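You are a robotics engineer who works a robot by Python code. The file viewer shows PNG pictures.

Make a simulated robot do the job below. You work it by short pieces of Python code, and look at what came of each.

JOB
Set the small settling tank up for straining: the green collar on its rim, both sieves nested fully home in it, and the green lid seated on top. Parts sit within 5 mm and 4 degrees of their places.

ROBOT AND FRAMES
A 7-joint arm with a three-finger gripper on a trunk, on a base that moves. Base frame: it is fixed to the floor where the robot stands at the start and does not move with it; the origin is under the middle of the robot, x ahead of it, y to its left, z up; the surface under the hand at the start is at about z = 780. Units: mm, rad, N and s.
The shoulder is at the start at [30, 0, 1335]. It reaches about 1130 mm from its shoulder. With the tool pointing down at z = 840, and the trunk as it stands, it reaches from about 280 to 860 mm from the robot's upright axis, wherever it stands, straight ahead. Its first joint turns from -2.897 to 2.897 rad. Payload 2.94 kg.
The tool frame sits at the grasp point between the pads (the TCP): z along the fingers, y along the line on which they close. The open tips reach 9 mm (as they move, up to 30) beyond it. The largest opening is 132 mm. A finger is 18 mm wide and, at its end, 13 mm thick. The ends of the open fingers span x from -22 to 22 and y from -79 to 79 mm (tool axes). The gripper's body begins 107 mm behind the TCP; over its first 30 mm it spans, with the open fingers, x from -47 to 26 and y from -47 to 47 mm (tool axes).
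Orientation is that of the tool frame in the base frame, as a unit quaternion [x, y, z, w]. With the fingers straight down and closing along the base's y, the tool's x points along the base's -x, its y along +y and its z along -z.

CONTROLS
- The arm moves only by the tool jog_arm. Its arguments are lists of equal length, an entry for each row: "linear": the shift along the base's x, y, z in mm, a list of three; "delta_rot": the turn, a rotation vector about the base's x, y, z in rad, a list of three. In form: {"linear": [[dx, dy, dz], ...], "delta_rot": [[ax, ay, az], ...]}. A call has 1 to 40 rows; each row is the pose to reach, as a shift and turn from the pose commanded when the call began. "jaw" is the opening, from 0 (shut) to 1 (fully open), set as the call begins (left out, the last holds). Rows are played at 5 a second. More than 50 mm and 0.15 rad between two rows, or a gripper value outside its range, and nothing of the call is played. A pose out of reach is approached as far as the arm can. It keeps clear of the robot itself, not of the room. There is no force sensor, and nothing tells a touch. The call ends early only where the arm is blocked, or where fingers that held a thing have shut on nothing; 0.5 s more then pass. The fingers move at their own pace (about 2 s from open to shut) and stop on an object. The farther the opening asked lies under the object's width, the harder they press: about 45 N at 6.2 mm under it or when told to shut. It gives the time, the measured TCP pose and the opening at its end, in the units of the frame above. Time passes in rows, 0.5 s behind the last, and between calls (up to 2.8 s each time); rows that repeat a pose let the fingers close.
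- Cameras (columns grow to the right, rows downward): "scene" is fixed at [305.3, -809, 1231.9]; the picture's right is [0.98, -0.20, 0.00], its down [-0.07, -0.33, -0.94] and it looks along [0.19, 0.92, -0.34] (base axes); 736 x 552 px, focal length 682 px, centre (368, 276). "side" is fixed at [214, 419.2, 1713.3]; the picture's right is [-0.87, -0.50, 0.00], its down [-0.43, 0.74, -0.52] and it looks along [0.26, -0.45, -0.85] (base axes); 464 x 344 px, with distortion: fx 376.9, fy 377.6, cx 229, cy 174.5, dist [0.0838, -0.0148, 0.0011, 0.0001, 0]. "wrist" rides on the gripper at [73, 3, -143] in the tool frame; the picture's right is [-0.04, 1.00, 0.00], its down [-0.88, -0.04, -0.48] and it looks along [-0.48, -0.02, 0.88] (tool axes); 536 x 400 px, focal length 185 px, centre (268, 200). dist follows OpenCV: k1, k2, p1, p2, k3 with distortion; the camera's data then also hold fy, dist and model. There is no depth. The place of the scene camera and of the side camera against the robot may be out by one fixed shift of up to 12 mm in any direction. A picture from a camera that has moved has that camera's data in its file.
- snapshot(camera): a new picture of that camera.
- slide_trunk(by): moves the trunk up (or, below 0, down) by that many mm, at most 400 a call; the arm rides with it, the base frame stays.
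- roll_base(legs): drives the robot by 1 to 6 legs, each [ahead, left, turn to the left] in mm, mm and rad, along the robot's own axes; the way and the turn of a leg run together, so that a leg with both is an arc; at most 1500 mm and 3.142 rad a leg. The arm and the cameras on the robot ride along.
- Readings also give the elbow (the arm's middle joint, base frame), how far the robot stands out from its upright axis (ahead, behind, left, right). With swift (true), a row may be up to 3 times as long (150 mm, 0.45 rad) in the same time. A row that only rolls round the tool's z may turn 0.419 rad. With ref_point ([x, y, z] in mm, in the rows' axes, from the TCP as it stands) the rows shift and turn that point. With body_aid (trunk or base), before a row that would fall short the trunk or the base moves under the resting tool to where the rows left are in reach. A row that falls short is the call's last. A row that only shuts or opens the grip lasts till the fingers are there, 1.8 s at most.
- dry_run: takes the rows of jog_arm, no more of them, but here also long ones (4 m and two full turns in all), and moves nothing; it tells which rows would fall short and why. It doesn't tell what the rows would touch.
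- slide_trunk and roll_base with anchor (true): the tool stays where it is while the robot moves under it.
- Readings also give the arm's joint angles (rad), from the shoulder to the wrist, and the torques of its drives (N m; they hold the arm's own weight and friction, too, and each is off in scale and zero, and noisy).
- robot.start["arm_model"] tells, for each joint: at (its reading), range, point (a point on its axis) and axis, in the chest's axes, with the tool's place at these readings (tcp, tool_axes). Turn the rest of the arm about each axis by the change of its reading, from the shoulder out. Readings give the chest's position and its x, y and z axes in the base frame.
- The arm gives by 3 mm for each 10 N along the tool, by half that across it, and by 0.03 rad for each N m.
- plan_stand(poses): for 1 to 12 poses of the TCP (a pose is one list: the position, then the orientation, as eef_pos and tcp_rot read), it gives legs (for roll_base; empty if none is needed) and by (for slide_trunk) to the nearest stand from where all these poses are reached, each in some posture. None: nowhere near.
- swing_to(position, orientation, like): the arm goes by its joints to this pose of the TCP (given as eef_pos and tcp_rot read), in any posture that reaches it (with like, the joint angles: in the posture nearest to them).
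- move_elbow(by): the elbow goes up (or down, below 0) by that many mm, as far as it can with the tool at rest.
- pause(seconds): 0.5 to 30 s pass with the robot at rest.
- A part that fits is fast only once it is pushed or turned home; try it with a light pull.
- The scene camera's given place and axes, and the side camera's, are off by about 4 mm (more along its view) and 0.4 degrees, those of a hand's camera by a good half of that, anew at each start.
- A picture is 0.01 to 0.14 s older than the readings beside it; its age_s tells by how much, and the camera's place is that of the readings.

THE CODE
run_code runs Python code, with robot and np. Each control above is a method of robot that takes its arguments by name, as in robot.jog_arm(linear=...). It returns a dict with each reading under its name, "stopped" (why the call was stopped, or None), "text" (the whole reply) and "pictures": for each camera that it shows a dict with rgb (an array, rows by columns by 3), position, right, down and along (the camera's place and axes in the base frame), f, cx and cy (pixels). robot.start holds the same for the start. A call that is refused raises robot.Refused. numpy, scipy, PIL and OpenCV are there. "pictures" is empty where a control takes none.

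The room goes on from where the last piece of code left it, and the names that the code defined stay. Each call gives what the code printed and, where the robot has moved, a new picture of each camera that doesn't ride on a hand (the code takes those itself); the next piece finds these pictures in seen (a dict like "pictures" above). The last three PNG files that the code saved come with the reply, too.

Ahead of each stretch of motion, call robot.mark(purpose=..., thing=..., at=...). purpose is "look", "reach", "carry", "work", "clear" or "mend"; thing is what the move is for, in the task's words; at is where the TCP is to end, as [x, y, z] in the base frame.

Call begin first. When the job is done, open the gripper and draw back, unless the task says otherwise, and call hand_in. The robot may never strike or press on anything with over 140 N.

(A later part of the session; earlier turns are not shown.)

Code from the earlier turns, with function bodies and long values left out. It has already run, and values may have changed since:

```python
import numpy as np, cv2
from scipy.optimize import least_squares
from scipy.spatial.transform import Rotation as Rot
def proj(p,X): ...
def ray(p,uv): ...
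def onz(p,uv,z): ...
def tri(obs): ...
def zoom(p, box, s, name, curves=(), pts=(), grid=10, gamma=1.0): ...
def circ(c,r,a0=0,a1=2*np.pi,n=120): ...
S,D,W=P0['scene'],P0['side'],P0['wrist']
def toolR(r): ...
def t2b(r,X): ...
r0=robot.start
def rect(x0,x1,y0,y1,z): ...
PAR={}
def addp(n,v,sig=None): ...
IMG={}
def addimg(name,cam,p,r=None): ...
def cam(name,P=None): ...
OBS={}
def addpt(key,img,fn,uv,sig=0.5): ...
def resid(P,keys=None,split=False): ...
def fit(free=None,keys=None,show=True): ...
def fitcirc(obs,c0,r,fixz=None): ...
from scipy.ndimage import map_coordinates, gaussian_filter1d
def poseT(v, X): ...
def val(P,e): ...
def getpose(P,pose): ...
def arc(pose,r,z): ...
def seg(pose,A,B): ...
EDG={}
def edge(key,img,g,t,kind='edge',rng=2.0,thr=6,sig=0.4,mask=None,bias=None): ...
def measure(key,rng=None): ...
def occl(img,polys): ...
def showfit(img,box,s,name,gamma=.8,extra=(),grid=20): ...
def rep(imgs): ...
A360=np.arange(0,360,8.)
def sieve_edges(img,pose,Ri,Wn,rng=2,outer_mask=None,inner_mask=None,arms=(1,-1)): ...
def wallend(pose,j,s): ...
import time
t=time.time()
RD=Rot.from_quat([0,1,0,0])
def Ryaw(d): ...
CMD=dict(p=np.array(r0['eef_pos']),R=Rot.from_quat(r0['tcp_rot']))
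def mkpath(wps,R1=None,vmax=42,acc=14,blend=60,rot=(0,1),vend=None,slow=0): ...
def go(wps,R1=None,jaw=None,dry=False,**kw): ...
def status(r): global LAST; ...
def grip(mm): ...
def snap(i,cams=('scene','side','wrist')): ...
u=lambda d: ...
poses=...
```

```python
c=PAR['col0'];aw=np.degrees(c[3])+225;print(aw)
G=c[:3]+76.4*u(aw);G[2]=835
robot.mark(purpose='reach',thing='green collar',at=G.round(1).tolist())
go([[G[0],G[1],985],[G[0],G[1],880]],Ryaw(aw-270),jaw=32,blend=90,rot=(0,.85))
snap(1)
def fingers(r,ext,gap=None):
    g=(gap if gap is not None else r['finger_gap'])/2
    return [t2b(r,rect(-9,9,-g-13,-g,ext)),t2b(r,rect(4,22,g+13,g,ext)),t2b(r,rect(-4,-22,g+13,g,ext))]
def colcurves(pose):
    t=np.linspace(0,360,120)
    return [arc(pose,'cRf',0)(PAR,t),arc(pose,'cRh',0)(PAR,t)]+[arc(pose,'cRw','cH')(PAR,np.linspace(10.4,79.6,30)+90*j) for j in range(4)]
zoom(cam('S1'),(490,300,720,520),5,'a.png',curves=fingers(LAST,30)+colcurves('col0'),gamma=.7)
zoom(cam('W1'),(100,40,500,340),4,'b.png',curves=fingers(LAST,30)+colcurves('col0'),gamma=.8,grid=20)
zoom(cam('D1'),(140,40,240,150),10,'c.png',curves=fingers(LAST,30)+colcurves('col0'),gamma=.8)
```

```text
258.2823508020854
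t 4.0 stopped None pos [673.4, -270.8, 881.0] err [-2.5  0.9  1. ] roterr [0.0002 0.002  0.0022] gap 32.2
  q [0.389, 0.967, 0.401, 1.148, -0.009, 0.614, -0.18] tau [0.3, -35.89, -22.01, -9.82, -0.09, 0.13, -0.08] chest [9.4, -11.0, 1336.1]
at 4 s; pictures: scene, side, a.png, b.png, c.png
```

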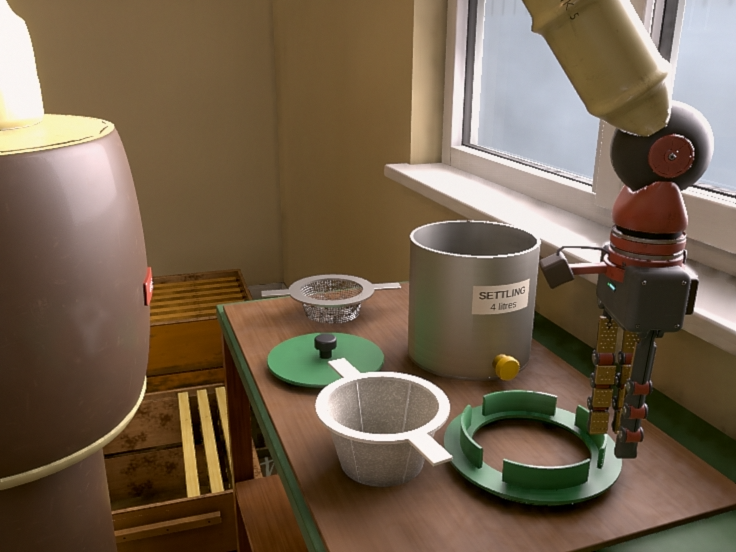

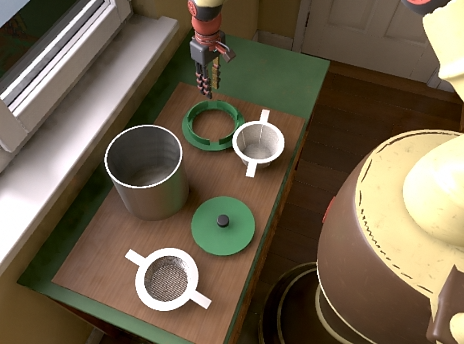

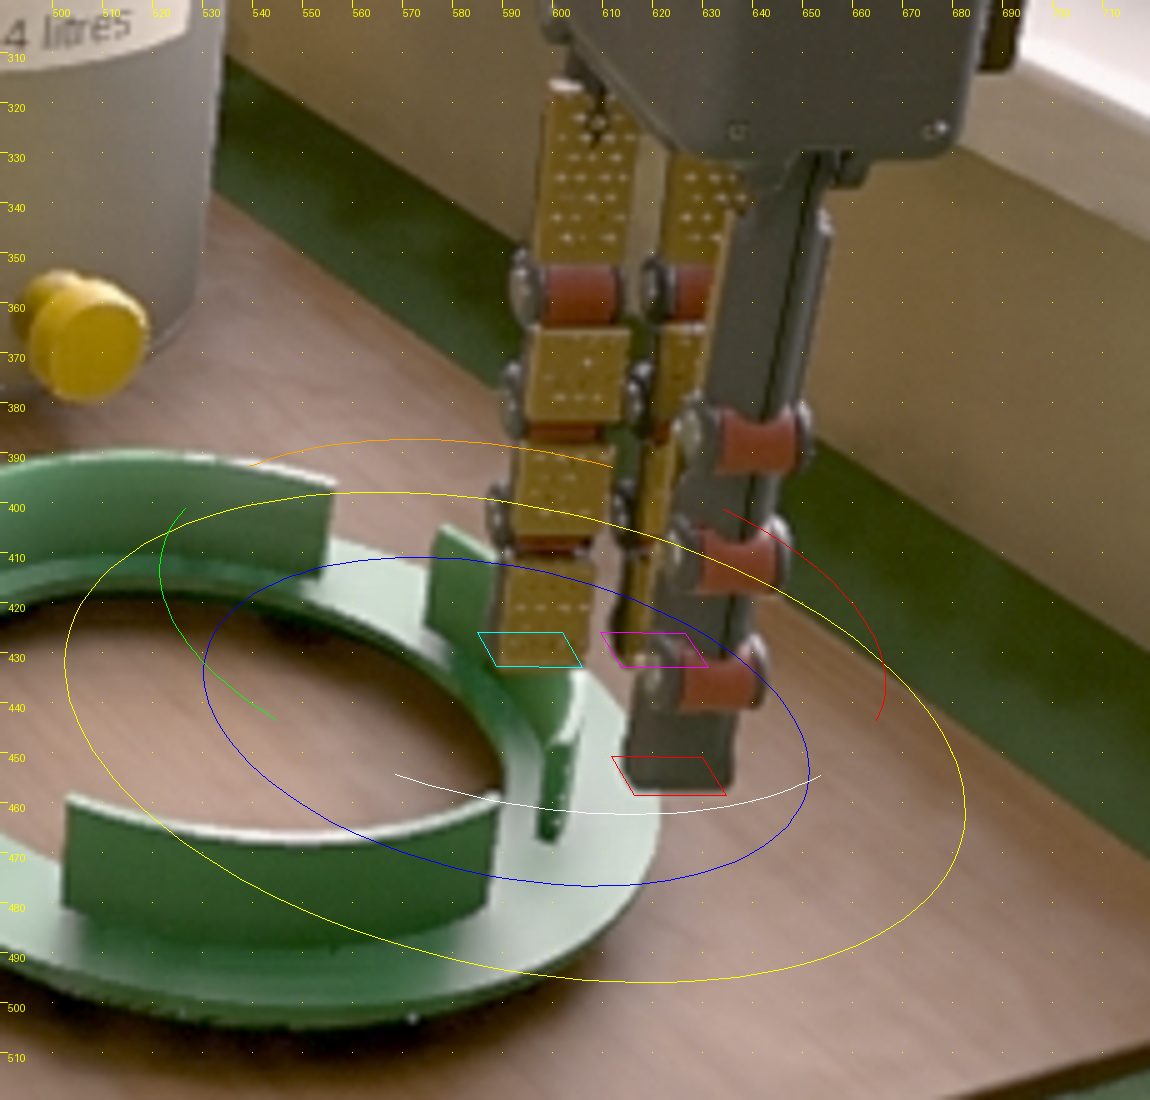

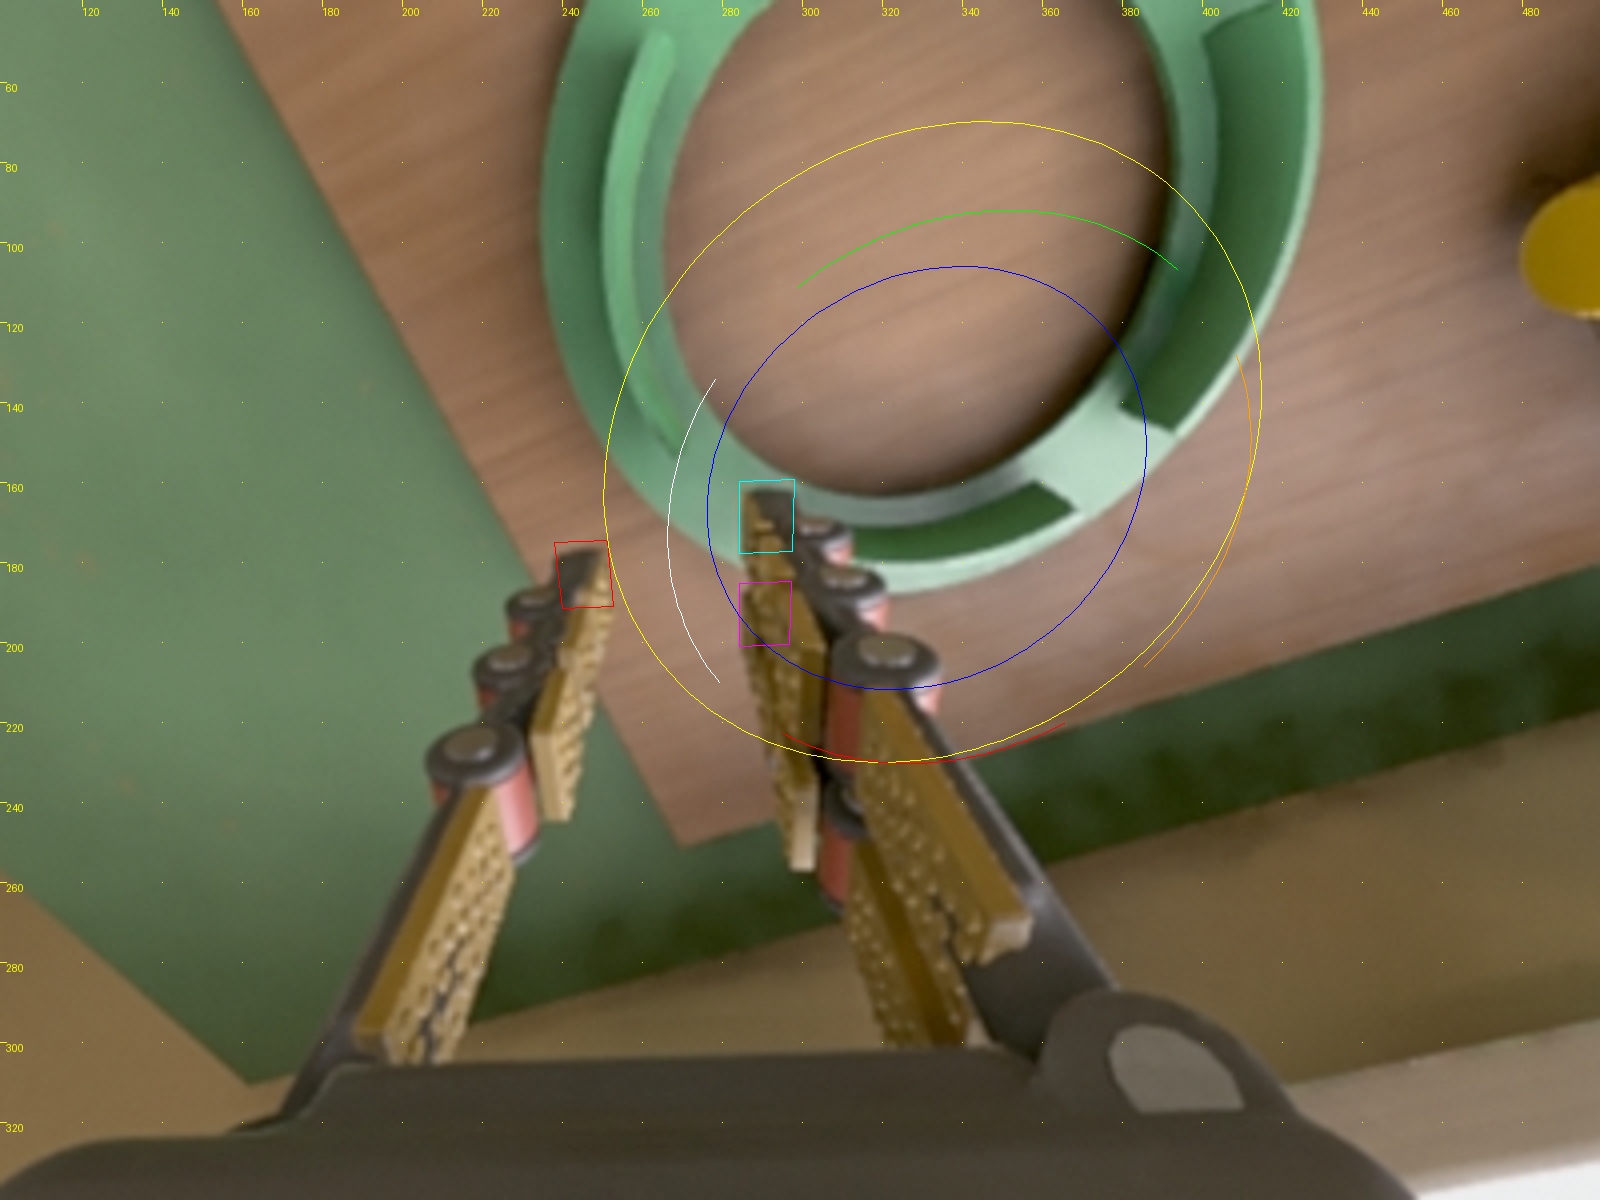

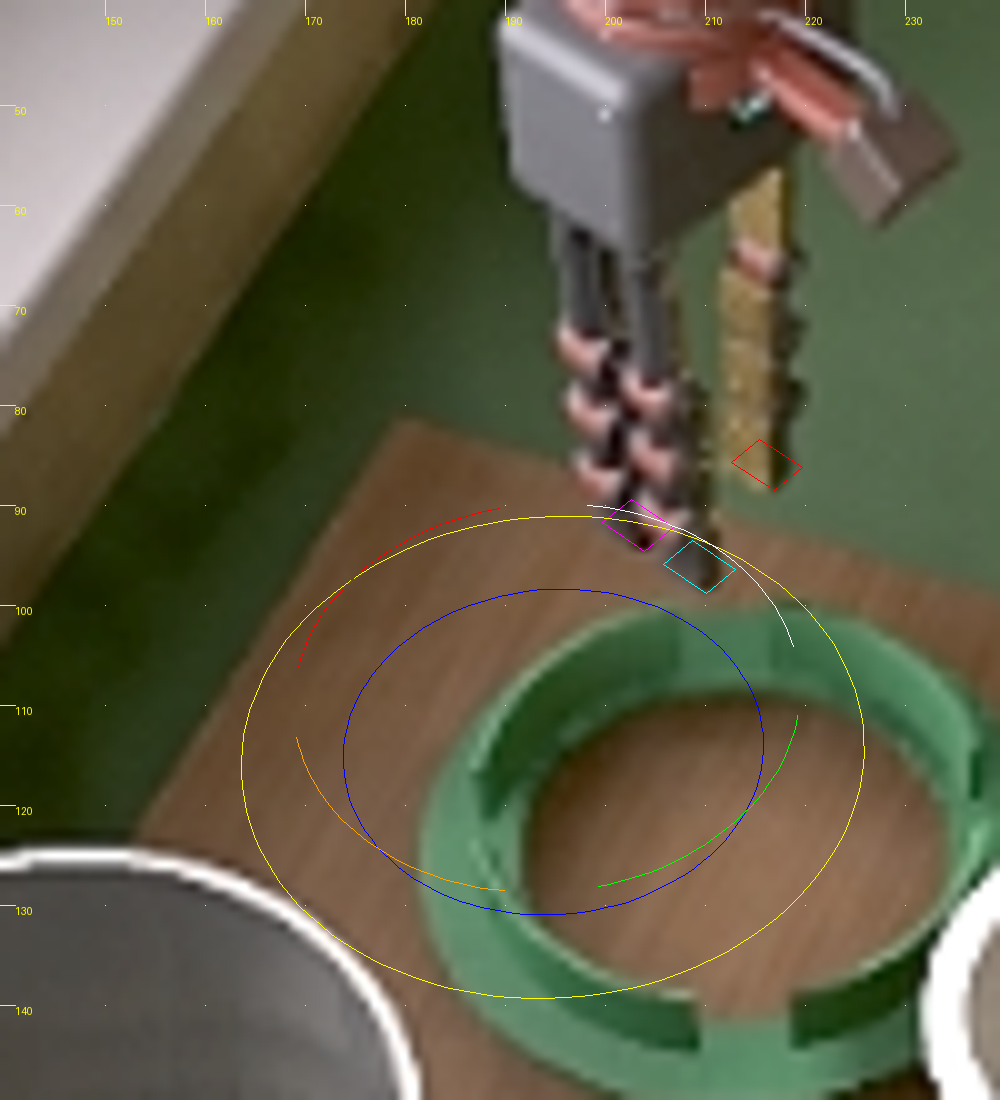

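```python
r=robot.snapshot(camera='wrist');print(r.keys());print(r['text'])
print(IMG['W1']['p']['position'],r['pictures']['wrist']['position'])
def camintool(p,r):
    R=toolR(r);return (p['position']-r['eef_pos'])@R,np.stack([p['right'],p['down'],p['along']])@R
print(camintool(W,r0));print(camintool(IMG['W1']['p'],LAST))
addp('col1',PAR['col0']+[-65,0,0,0])
ks=[]
for (j,s),uv in {(0,-1):(578,405),(0,1):(556.3,396.3),(2,1):(503.5,459),(3,-1):(589,459)}.items():
    addpt(('we1',j,s),'S1',wallend('col1',j,s),uv,0.5);ks.append(('we1',j,s))
fit(['col1'],ks)
def sievecurves(pose,Ri):
    t=np.linspace(0,360,120);L=PAR['sL'][0]
    return [arc(pose,'sRo',0)(PAR,t),arc(pose,Ri,0)(PAR,t)]+[poseT(PAR[pose],[[s*72,11,0],[s*L,11,0],[s*L,-11,0],[s*72,-11,0]]) for s in(1,-1)]
T360=np.linspace(0,360,120)
allc=colcurves('col1')+sievecurves('fine0','fRi')+sievecurves('coar0','kRi')+[arc('tank','tR',0)(PAR,T360),arc('lid0','lR',0)(PAR,T360)]
zoom(cam('S1'),(250,210,700,520),3,'a.png',curves=allc,gamma=.8,grid=20)
zoom(cam('W1'),(0,0,536,400),3,'b.png',curves=colcurves('col1'),gamma=.8,grid=20)
zoom(cam('D1'),(95,80,300,320),5,'c.png',curves=allc,gamma=.8)
```

```text
dict_keys(['stopped', 'text', 'taken', 'pictures'])
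taken
[ 603.9 -253.  1025.2] [ 603.9 -253.  1025.2]
(array([  73.08805411,    2.8       , -143.95411195]), array([[-0.04419591,  0.9991    , -0.0020884 ],
       [-0.87875064, -0.0399    , -0.47555845],
       [-0.47526045, -0.0192    ,  0.87975124]]))
(array([  71.94594677,    3.44217023, -144.05784327]), array([[-0.04342018,  0.99910426, -0.00058816],
       [-0.87954522, -0.03855089, -0.47424306],
       [-0.47385064, -0.02006953,  0.88036306]]))
col1 [ 622.43 -189.08  800.32    0.58] +- [1.93 3.36 2.37 0.  ]
at 4 s; pictures: a.png, b.png, c.png
```

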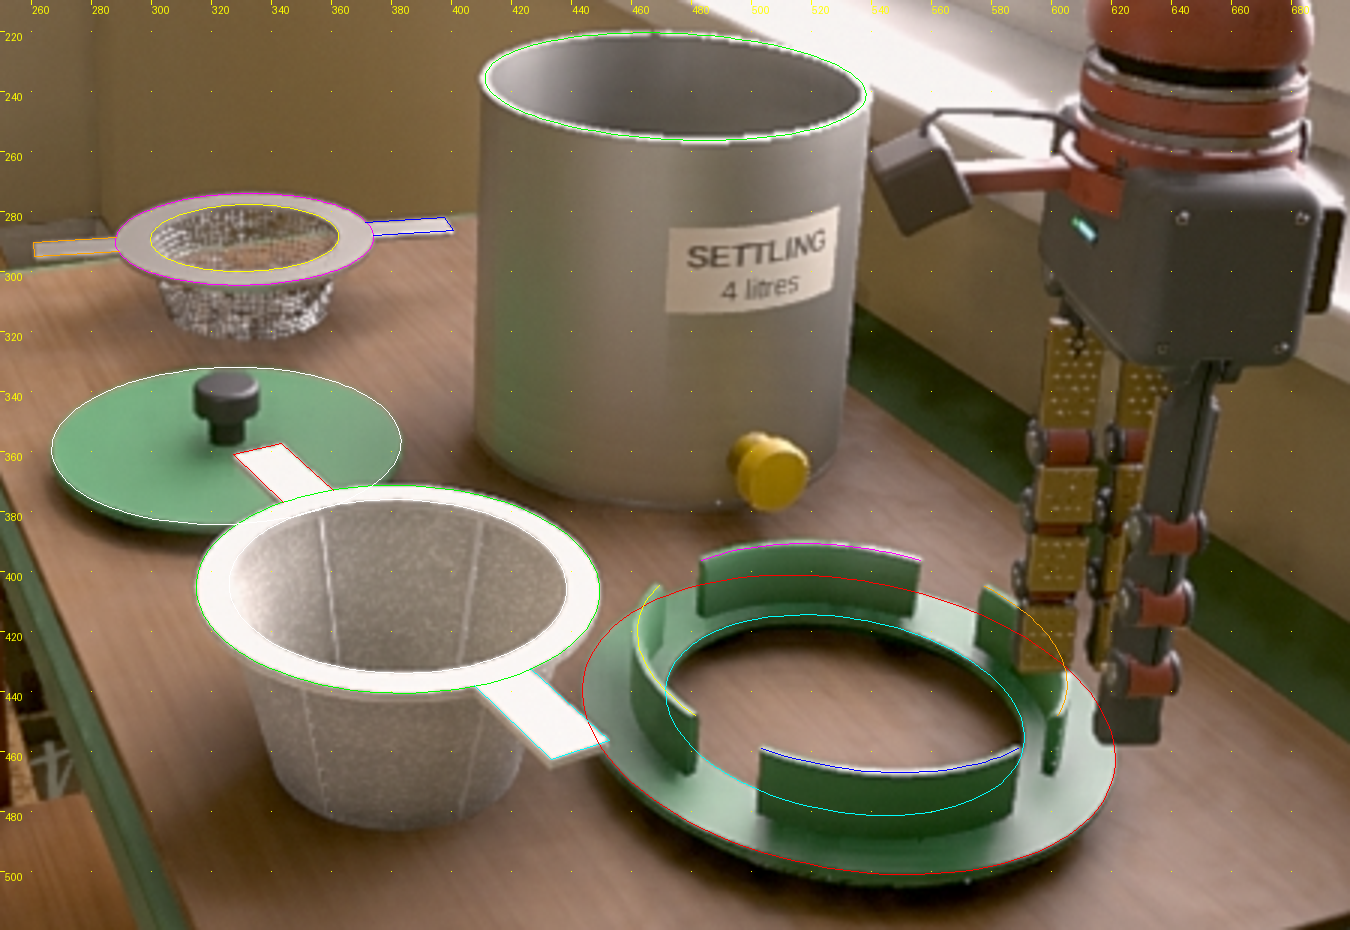

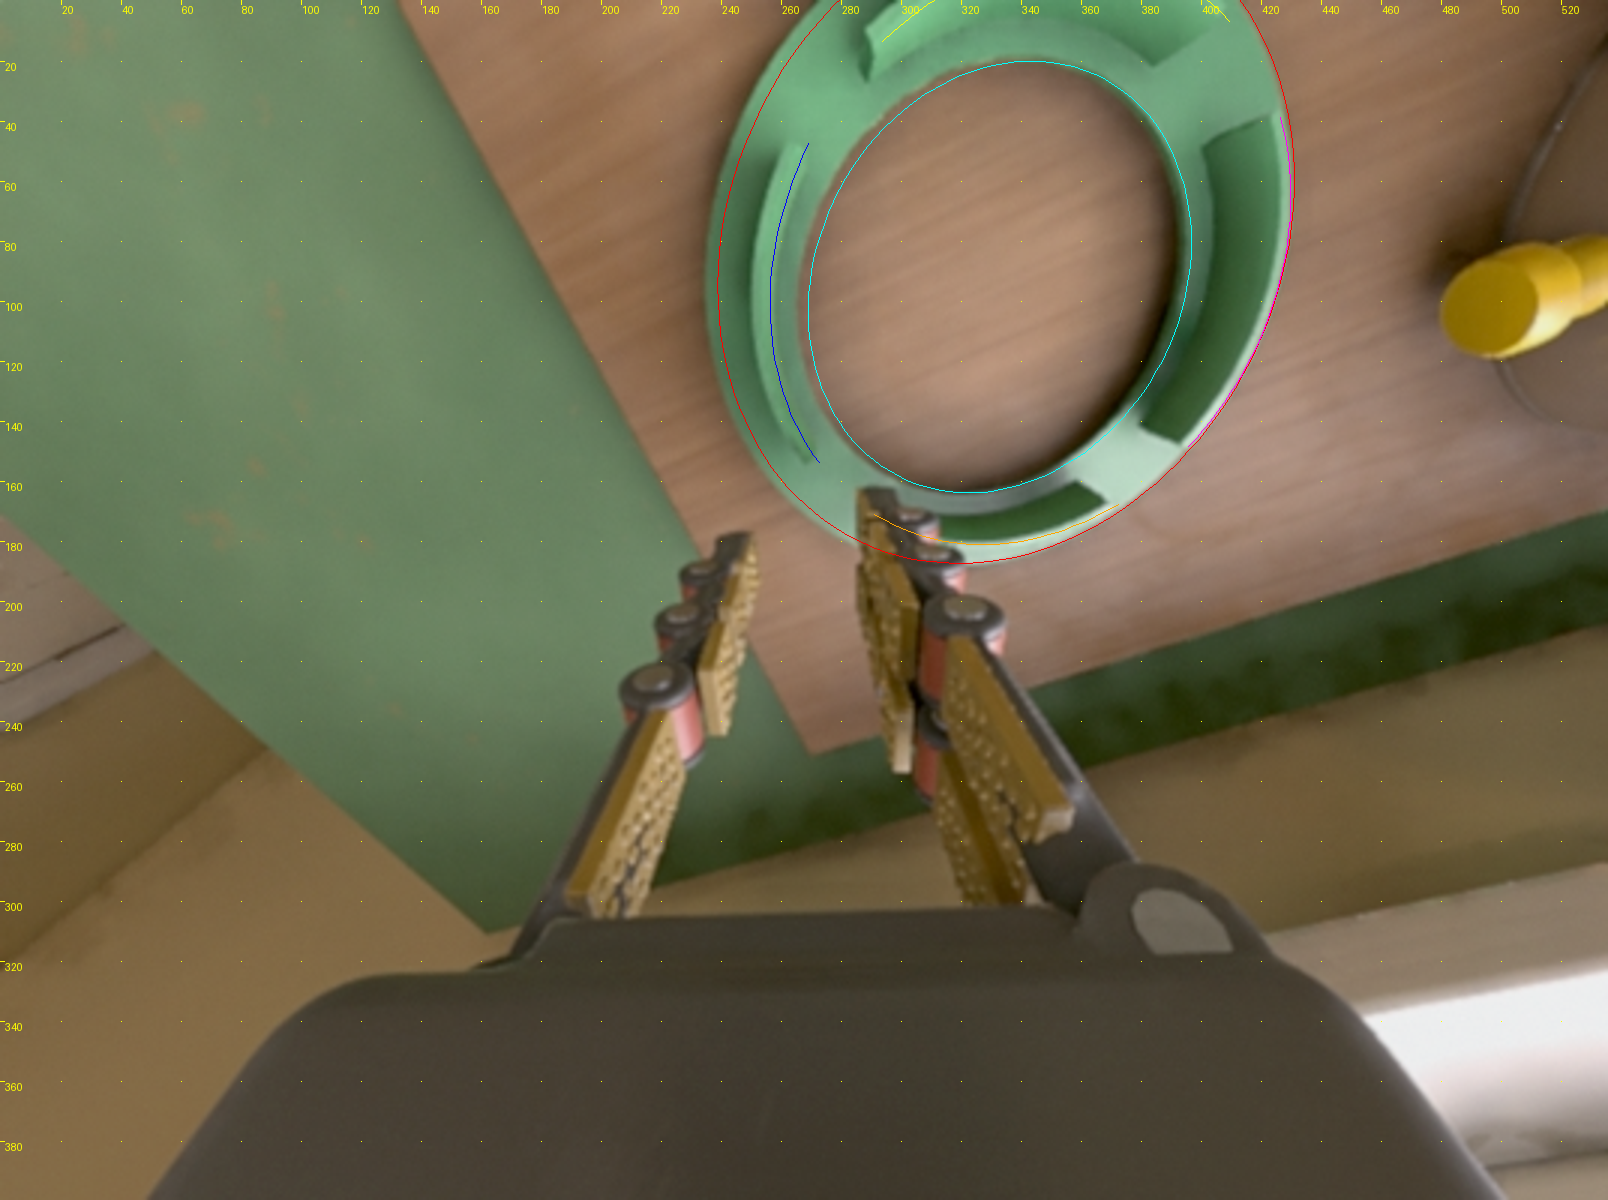

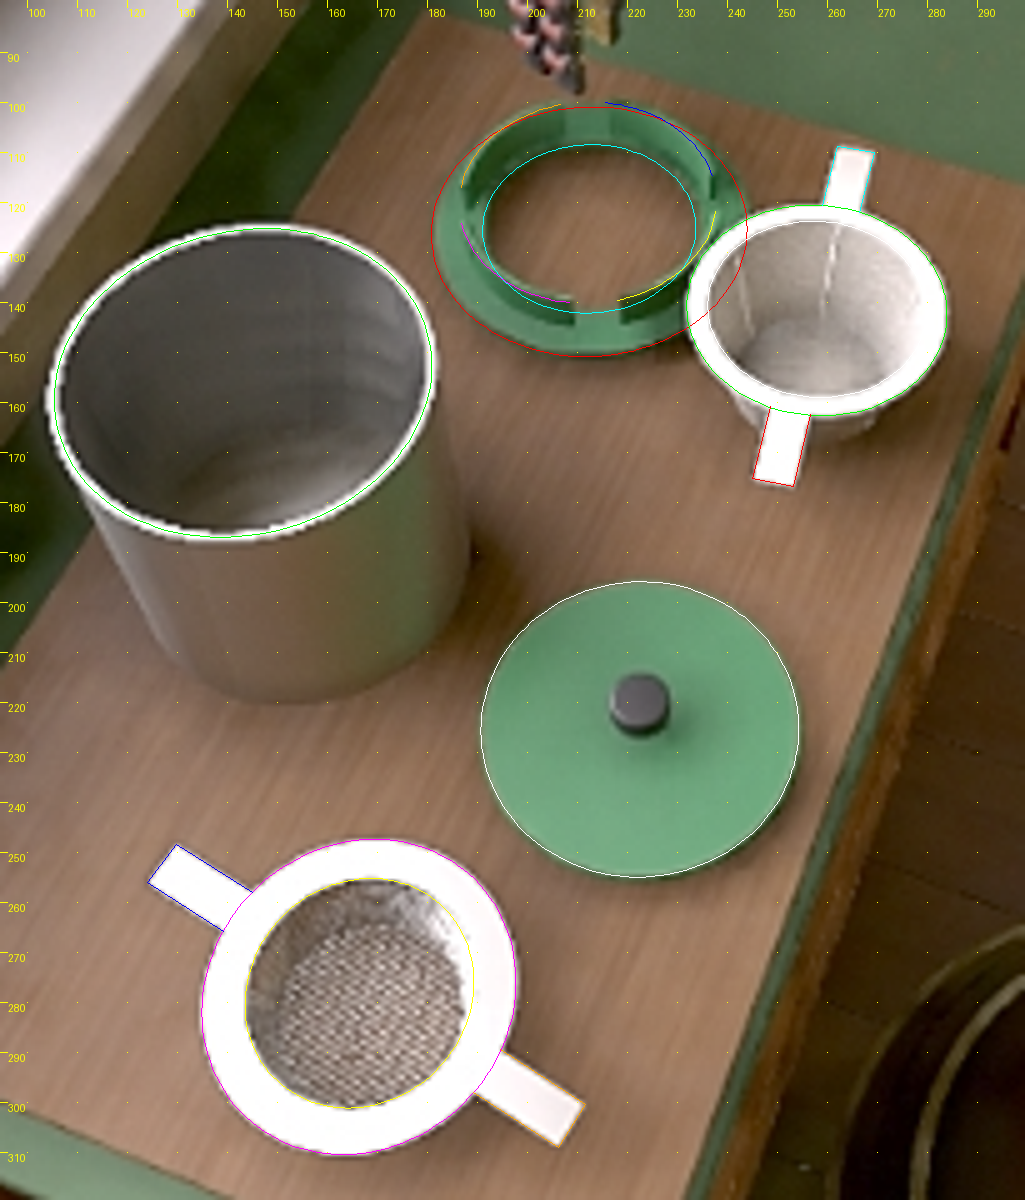

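```python
PAR['col1'][:3]=[621.6,-191,801.5]
occl('S1',[[(585,300),(660,300),(640,461),(612,461),(612,436),(585,436)],[(400,425),(430,428),(456,456),(433,468)]])
occl('D1',[[(229,125),(250,117),(290,117),(290,165),(229,165)]])
occl('W1',[[(282,158),(302,158),(325,182),(340,215),(282,260)],[(235,174),(255,174),(255,240),(200,240)]])
edge(('flange','S1'),'S1',arc('col1','cRf',0),A360,'edge',1.5,mask=lambda u,v:(v>445)|(u<458))
edge(('flange','D1'),'D1',arc('col1','cRf',0),A360,'edge',1.5,mask=lambda u,v:(v>117))
edge(('flange','W1'),'W1',arc('col1','cRf',0),np.arange(0,360,5),'edge',2.5,mask=lambda u,v:(u<392))
edge(('hole','W1'),'W1',arc('col1','cRh',0),np.arange(0,360,5),'edge',3,mask=lambda u,v:(u<360)&(v<155)|((u>355)&(v>130)))
edge(('hole','S1'),'S1',arc('col1','cRh',0),np.arange(0,360,4),'up',2,mask=lambda u,v:((u>550)&(u<580)&(v<440))|((u>484)&(u<499)&(v>455)))
for im in('S1','D1'):
    for j in range(4): edge(('wall',j,im),im,arc('col1','cRw','cH'),np.linspace(16,74,8)+90*j,'ridge',1.5,thr=8)
addp('cT',3.5,1)
for j in(0,3): edge(('walli',j,'W1'),'W1',arc('col1',lambda P:P['cRw'][0]-P['cT'][0]/2,'cH'),np.linspace(16,74,10)+90*j,'up',2.5,thr=8)
addp('ext32',29.5,1)
r1=LAST
addpt(('fing','S1'),'S1',lambda P:t2b(r1,[[13,16,P['ext32'][0]],[0,-27,P['ext32'][0]]]),[(597.8,433.6),(625.5,457.5)],1.0)
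fit(show=False)
for k in EDG: measure(k,1.2)
print(fit())
rep(['S1','D1','W1'])
showfit('W1',(200,0,460,220),5,'b.png');showfit('S1',(430,370,660,520),5,'a.png')
```

```text
shift [0.41 7.93 7.42] +- [2.28 2.89 2.48]
scene_t [-1.11 -3.16  0.74] +- [2.38 2.46 3.01]
scene_r [ 0.0019  0.0015 -0.0024] +- [0.0008 0.0016 0.0011]
side_t [-0.74  0.36  4.34] +- [2.53 2.49 2.95]
side_r [0.0021 0.0043 0.0022] +- [0.0019 0.0022 0.0018]
wrist_t [-0.34 -2.34  3.45] +- [0.6  0.54 0.65]
wrist_r [ 0.0015 -0.0029  0.0025] +- [0.0018 0.0019 0.0019]
W0_t [-0.23  0.13  0.02] +- [0.37 0.36 0.38]
W0_r [-0.0003 -0.0008  0.0003] +- [0.0013 0.0013 0.0014]
tank [644.61  80.45 967.34] +- [0.91 1.21 0.66]
tR [88.89] +- [0.28]
col0 [ 690.23 -198.35  803.32    0.58] +- [0.69 0.8  0.82 0.  ]
cRf [97.24] +- [0.22]
cRh [65.47] +- [0.2]
cRw [77.63] +- [0.16]
cH [26.09] +- [0.15]
cN0 [10.47] +- [0.17]
cN1 [10.48] +- [0.3]
sRo [72.86] +- [0.22]
fRi [61.02] +- [0.25]
kRi [53.18] +- [0.31]
sL [118.19] +- [0.32]
fW [10.97] +- [0.18]
kW [10.76] +- [0.24]
lR [83.47] +- [0.24]
fine0 [ 455.19 -164.69  861.51    1.85] +- [0.48 0.73 0.67 0.  ]
coar0 [467.83 272.29 830.93  -0.03] +- [1.06 1.46 0.83 0.  ]
lid0 [428.38  80.09 801.19] +- [0.81 1.17 0.85]
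b_scene [0.1] +- [0.1]
b_side [0.1] +- [0.08]
b_wrist [0.31] +- [0.08]
W1_t [ 0.21 -0.23  0.04] +- [0.37 0.36 0.38]
W1_r [0.0005 0.0004 0.    ] +- [0.0014 0.0014 0.0015]
col1 [ 620.63 -192.18  803.55    0.58] +- [0.58 0.72 0.76 0.  ]
cT [2.97] +- [0.51]
ext32 [29.59] +- [0.73]
69.59752794578526
('we1', 0, -1) 2 mean -0.21 rms 0.23 | ('we1', 0, 1) 2 mean -0.02 rms 0.17 | ('we1', 2, 1) 2 mean -0.17 rms 0.17 | ('we1', 3, -1) 2 mean 0.03 rms 0.09 | ('flange', 'S1') 24 mean 0.04 rms 0.15 | ('flange', 'D1') 18 mean 0.05 rms 0.14 | ('flange', 'W1') 32 mean -0.04 rms 0.08 | ('hole', 'W1') 35 mean 0.00 rms 0.37 | ('hole', 'S1') 13 mean -0.01 rms 0.07 | ('wall', 0, 'S1') 8 mean -0.03 rms 0.05 | ('wall', 1, 'S1') 8 mean -0.06 rms 0.15 | ('wall', 2, 'S1') 8 mean -0.01 rms 0.06 | ('wall', 3, 'S1') 3 mean 0.12 rms 0.20 | ('wall', 0, 'D1') 8 mean 0.05 rms 0.26 | ('wall', 1, 'D1') 3 mean 0.53 rms 0.57 | ('wall', 2, 'D1') 4 mean 0.80 rms 0.80 | ('wall', 3, 'D1') 8 mean -0.15 rms 0.18 | ('walli', 0, 'W1') 10 mean -0.05 rms 0.15 | ('walli', 3, 'W1') 6 mean 0.11 rms 0.13 | ('fing', 'S1') 4 mean -0.16 rms 0.28 |
at 4 s; pictures: b.png, a.png
```

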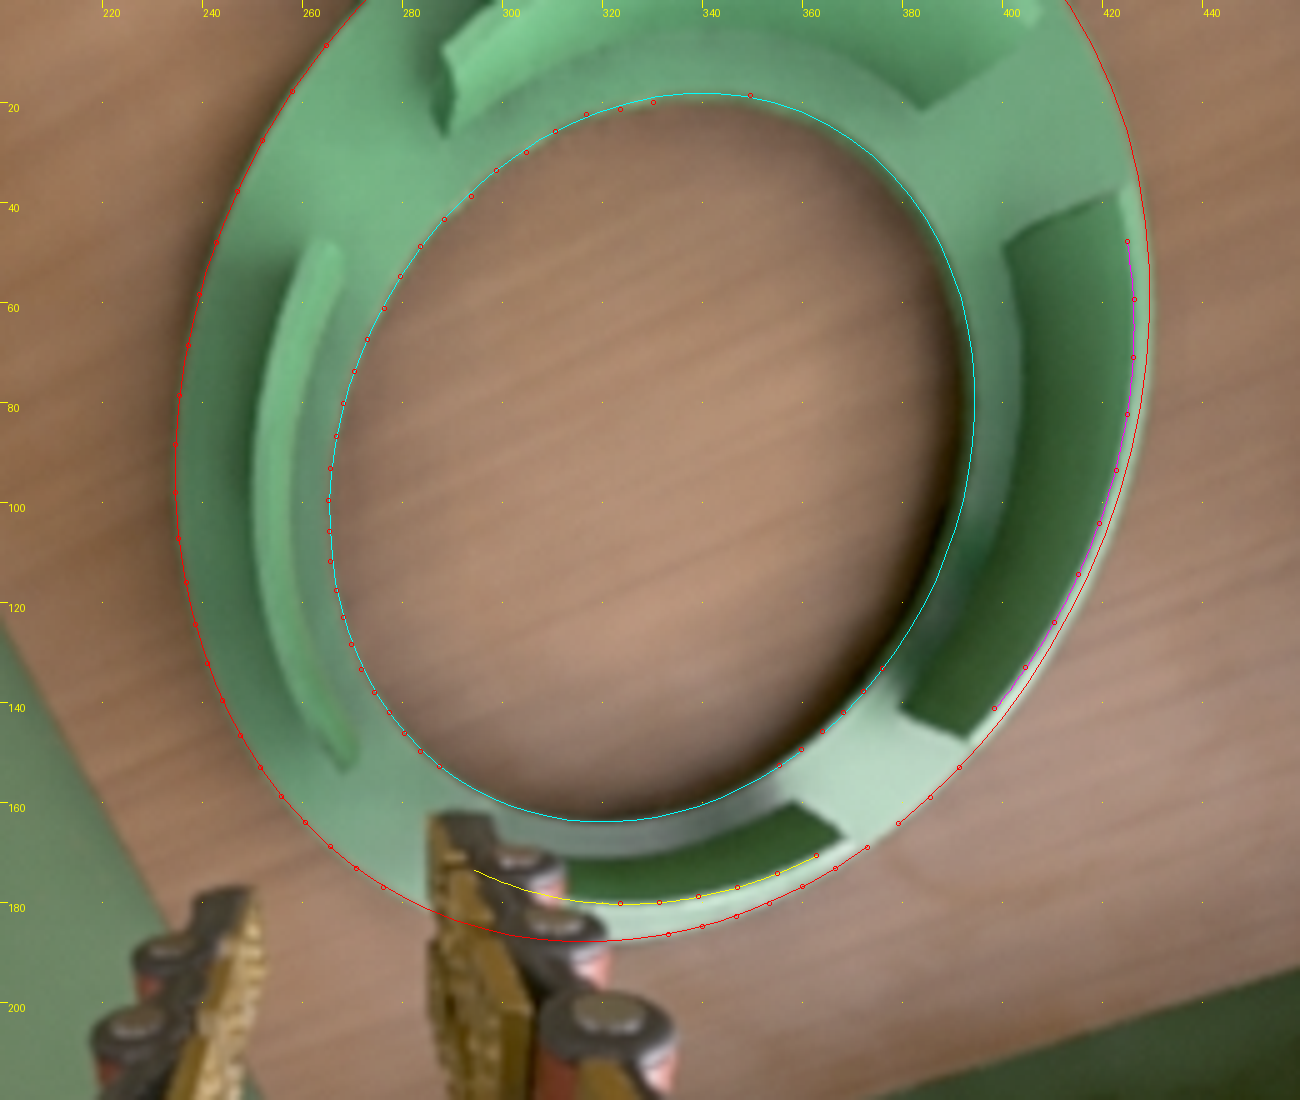

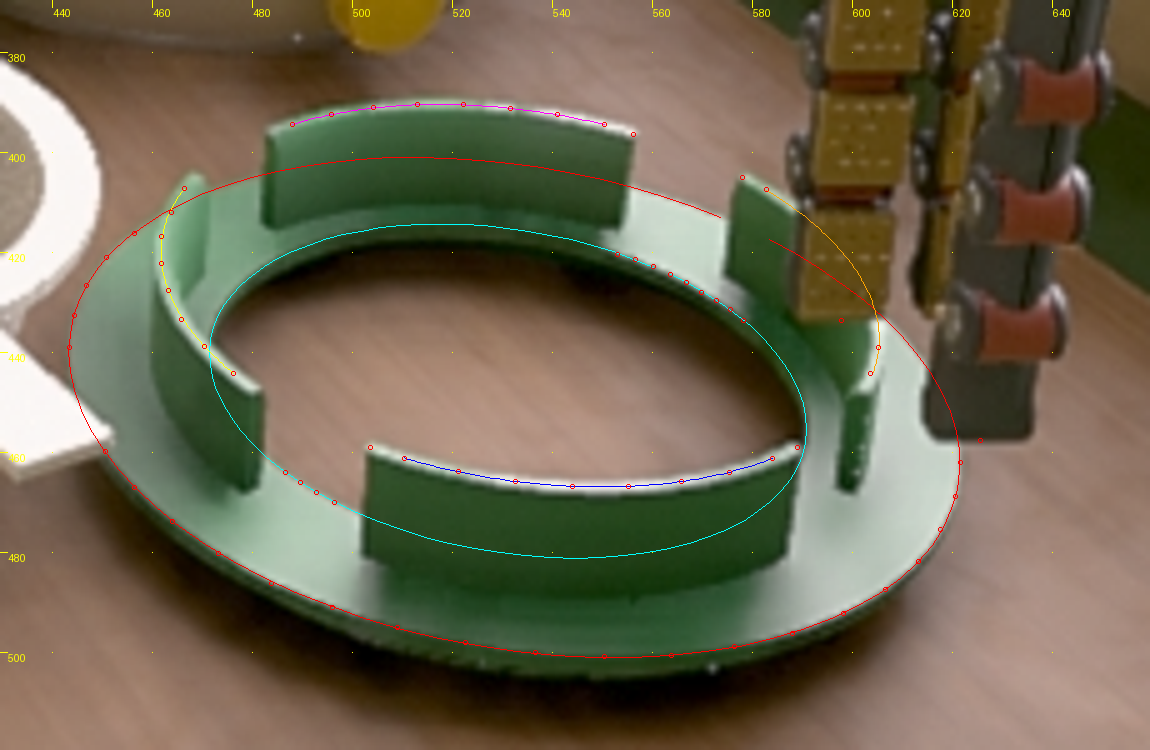

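```python
c=PAR['col1'];aw=np.degrees(c[3])+225;print(aw)
BIAS=np.array([-2.3,1.0,0.7])
G=c[:3]+76.0*u(aw);G[2]=837.5
robot.mark(purpose='reach',thing='green collar',at=G.round(1).tolist())
Gc=G-BIAS
go([[Gc[0],Gc[1],876],Gc],Ryaw(aw-270),blend=18,vmax=24,acc=12,vend=8)
snap(2)
print(G,camintool(IMG['W2']['p'],LAST))
zoom(cam('S2'),(430,340,660,520),5,'a.png',curves=fingers(LAST,29.6)+colcurves('col1'),gamma=.7)
zoom(cam('W2'),(170,20,500,300),4,'b.png',curves=fingers(LAST,29.6)+colcurves('col1'),gamma=.8,grid=20)
```

```text
258.2196948587701
t 5.7 stopped None pos [606.1, -267.9, 837.0] err [-1.3 -0.3  0.2] roterr [0.0022 0.0018 0.0013] gap 32.2
  q [0.428, 0.916, 0.503, 1.267, -0.01, 0.447, -0.215] tau [-0.28, -34.64, -19.87, -7.46, -0.13, -0.05, 0.02] chest [9.3, -11.1, 1336.1]
[ 605.10942782 -266.58109849  837.5       ] (array([  72.82449034,    3.7160163 , -143.23423065]), array([[-0.04278917,  0.9990595 ,  0.00158972],
       [-0.87889991, -0.03680202, -0.47559508],
       [-0.47517223, -0.02177402,  0.87962257]]))
at 6 s; pictures: scene, side, a.png, b.png
```

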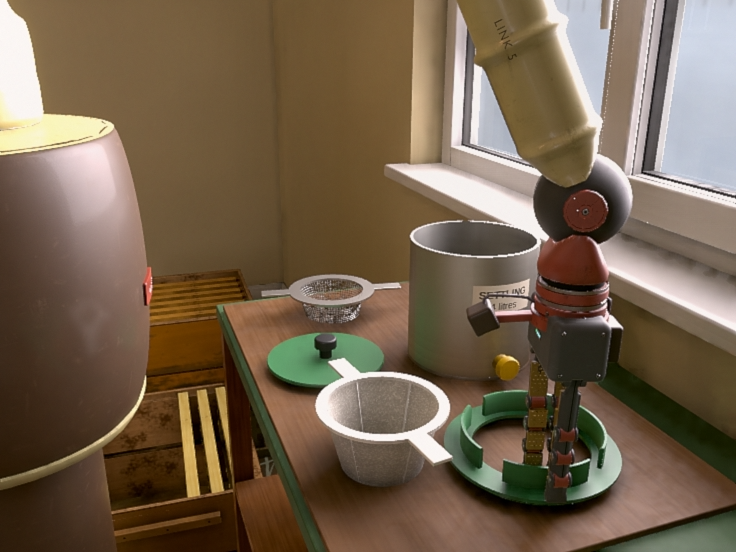

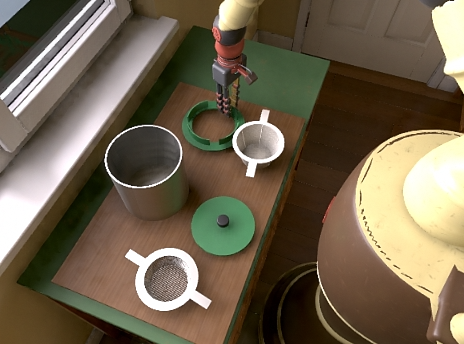

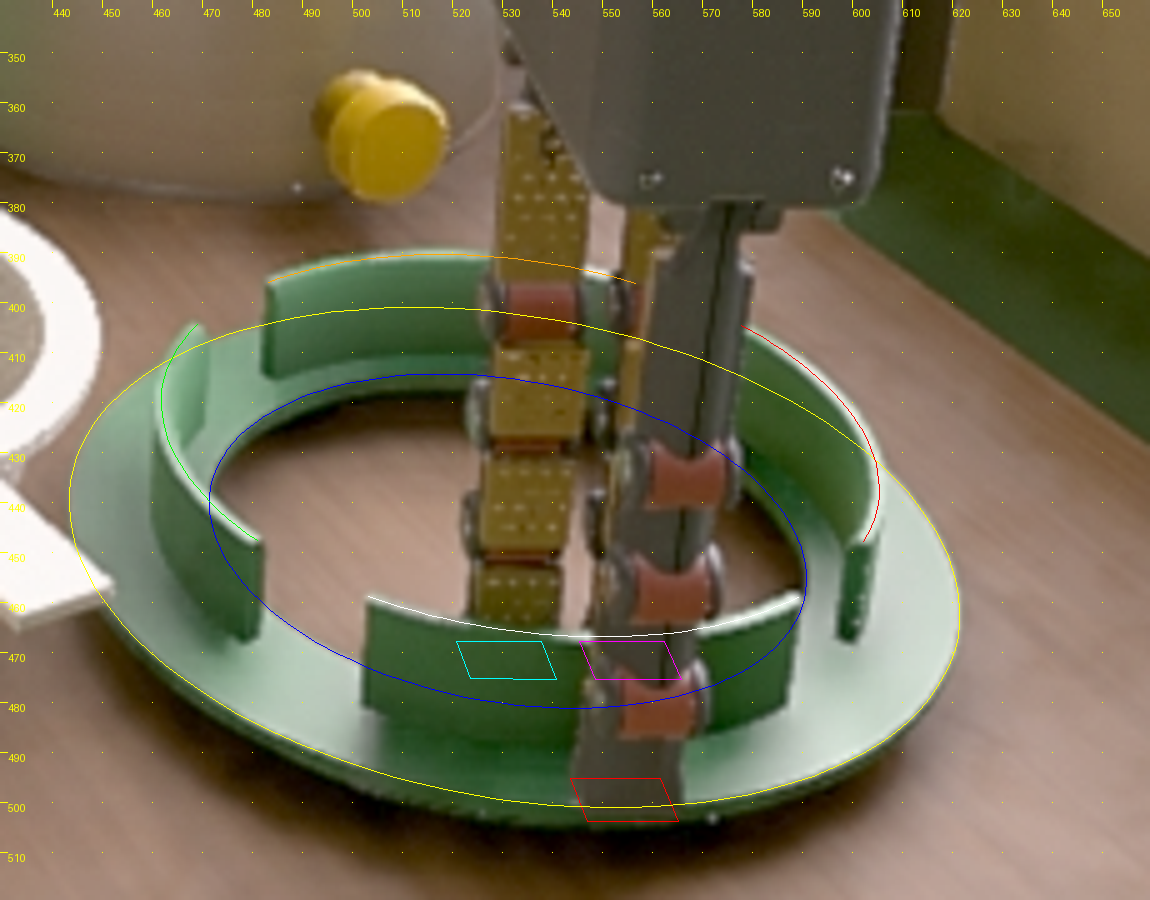

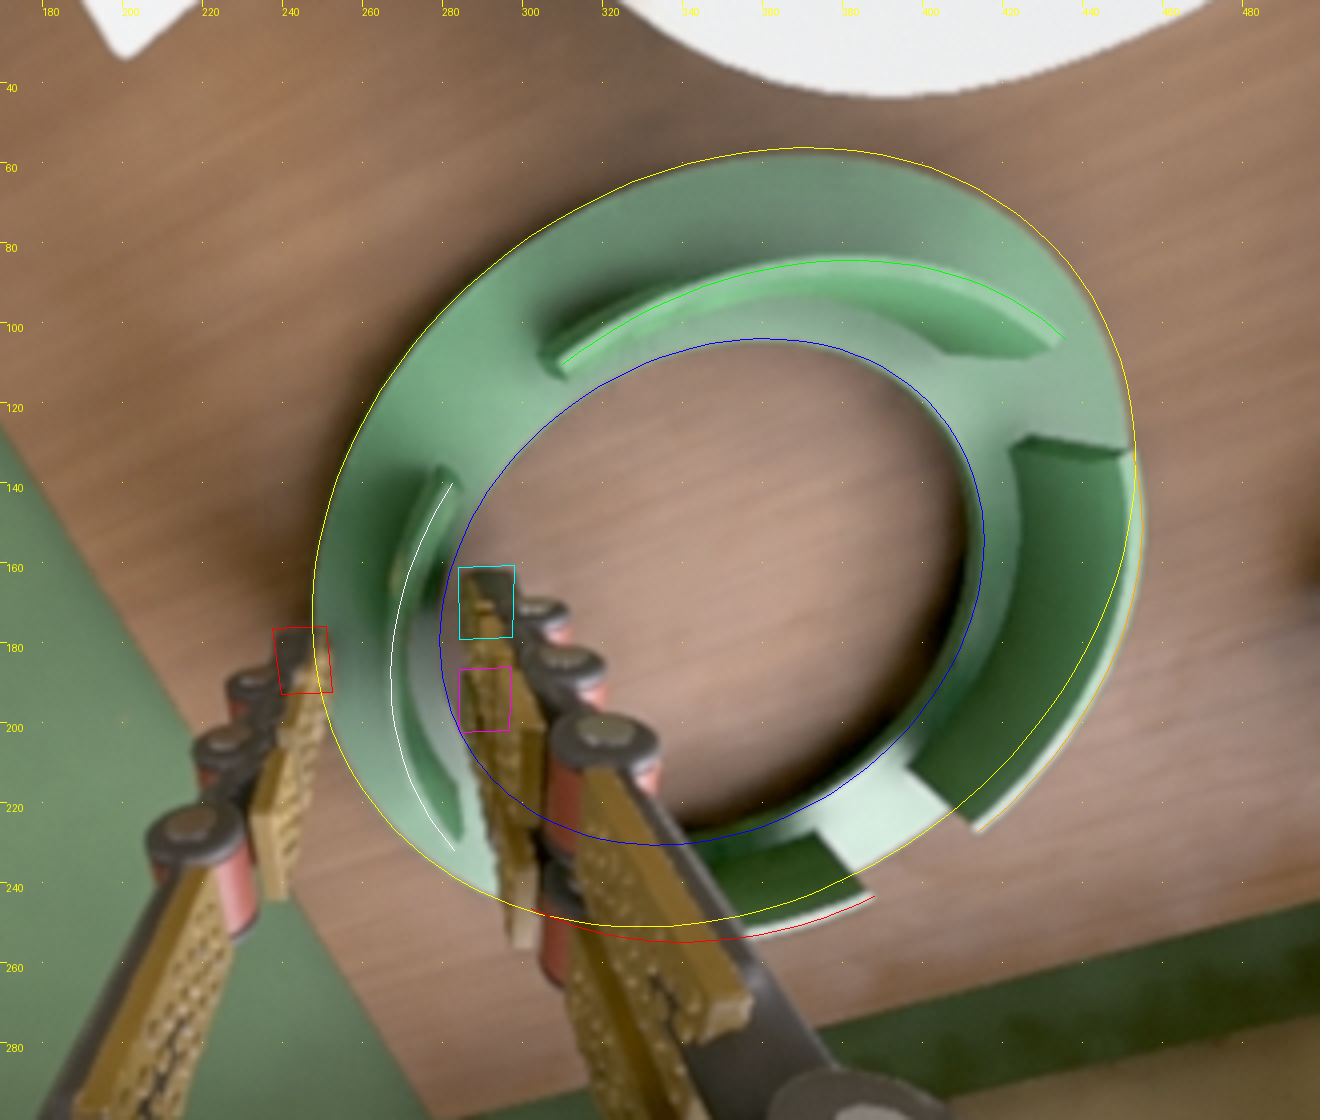

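```python
OCC32=[[(282,158),(302,158),(325,182),(340,215),(385,290),(536,290),(536,400),(0,400),(0,300),(300,290),(282,230)],[(235,174),(255,174),(255,240),(230,300),(170,300),(203,220)]]
occl('W2',OCC32)
def collar_wrist(im,pose,rng=2):
    edge(('flange',im),im,arc(pose,'cRf',0),np.arange(0,360,5),'edge',rng,thr=4,mask=lambda u,v:(v<130)|(u<285)|((u>390)&(u<404)))
    edge(('hole',im),im,arc(pose,'cRh',0),np.arange(-9,10,3),'up',rng)
    for j in(0,3): edge(('walli',j,im),im,arc(pose,lambda P:P['cRw'][0]-P['cT'][0]/2,'cH'),np.linspace(16,74,10)+90*j,'up',rng,thr=8)
    edge(('wallo',3,im),im,arc(pose,lambda P:P['cRw'][0]+P['cT'][0]/2,'cH'),np.linspace(16,74,10)+270,'down',rng,thr=8)
    edge(('wallo',0,im),im,arc(pose,lambda P:P['cRw'][0]+P['cT'][0]/2,'cH'),np.linspace(16,60,8),'down',rng,thr=8)
    edge(('wallo',1,im),im,arc(pose,lambda P:P['cRw'][0]+P['cT'][0]/2,'cH'),np.linspace(26,74,8)+90,'down',rng,thr=8)
collar_wrist('W2','col1')
edge(('fine0','o','W2'),'W2',arc('fine0','sRo',0),np.arange(194,347,4.),'down',3,bias=('b_wrist',1),thr=20)
r2=LAST
addpt(('fing','S2'),'S2',lambda P:t2b(r2,[[0,-27,P['ext32'][0]]]),[(555.7,503)],1.0)
fit(show=False)
for k in EDG: measure(k,1.2)
print(fit(show=['wrist','tank','col','c','fine','lid','ext','tR','s']))
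rep(['W2'])
grip(0)
snap(3)
zoom(cam('S3'),(430,340,660,520),5,'a.png',curves=fingers(LAST,29.6)+colcurves('col1'),gamma=.7)
zoom(cam('W3'),(170,20,500,300),4,'b.png',curves=fingers(LAST,29.6)+colcurves('col1'),gamma=.8,grid=20)
```

```text
shift [0.21 7.76 7.54] +- [2.28 2.88 2.48]
scene_t [-0.98 -3.14  0.65] +- [2.38 2.45 2.96]
scene_r [ 0.0018  0.0016 -0.0028] +- [0.0008 0.0015 0.001 ]
side_t [-0.62  0.43  4.12] +- [2.53 2.48 2.85]
side_r [0.002  0.0039 0.0022] +- [0.0018 0.0022 0.0018]
wrist_t [-0.04 -2.51  2.78] +- [0.59 0.48 0.58]
wrist_r [ 0.0006 -0.004   0.0032] +- [0.0015 0.0017 0.0019]
tank [644.65  80.5  967.31] +- [0.88 1.1  0.64]
tR [88.95] +- [0.26]
col0 [ 690.41 -198.38  803.17    0.58] +- [0.61 0.74 0.77 0.  ]
cRf [97.25] +- [0.19]
cRh [65.48] +- [0.17]
cRw [77.69] +- [0.14]
cH [26.19] +- [0.12]
cN0 [10.47] +- [0.17]
cN1 [10.49] +- [0.3]
sRo [72.85] +- [0.18]
sL [118.18] +- [0.29]
fine0 [ 455.23 -164.77  861.4     1.85] +- [0.45 0.67 0.62 0.  ]
coar0 [467.83 272.38 830.71  -0.03] +- [1.04 1.3  0.78 0.  ]
lid0 [428.41  80.08 801.  ] +- [0.79 1.06 0.8 ]
col1 [ 620.86 -192.06  803.3     0.58] +- [0.52 0.67 0.7  0.  ]
cT [2.96] +- [0.14]
ext32 [29.8] +- [0.69]
79.04619667180461
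('flange', 'W2') 38 mean 0.04 rms 0.14 | ('hole', 'W2') 7 mean 0.12 rms 0.14 | ('walli', 0, 'W2') 10 mean -0.01 rms 0.14 | ('walli', 3, 'W2') 3 mean 0.35 rms 0.35 | ('wallo', 3, 'W2') 3 mean -0.22 rms 0.23 | ('wallo', 0, 'W2') 8 mean -0.07 rms 0.12 | ('wallo', 1, 'W2') 8 mean 0.07 rms 0.11 | ('fine0', 'o', 'W2') 7 mean 0.01 rms 0.31 | 
t 7.1 stopped None pos [605.4, -267.2, 836.0] err [-2.   0.4 -0.8] roterr [0.0022 0.0018 0.0033] gap 7.5
  q [0.426, 0.92, 0.501, 1.265, -0.01, 0.449, -0.215] tau [-0.43, -34.54, -20.17, -8.08, -0.16, -0.05, -0.03] chest [9.3, -11.1, 1336.0]
at 7 s; pictures: scene, side, a.png, b.png
```

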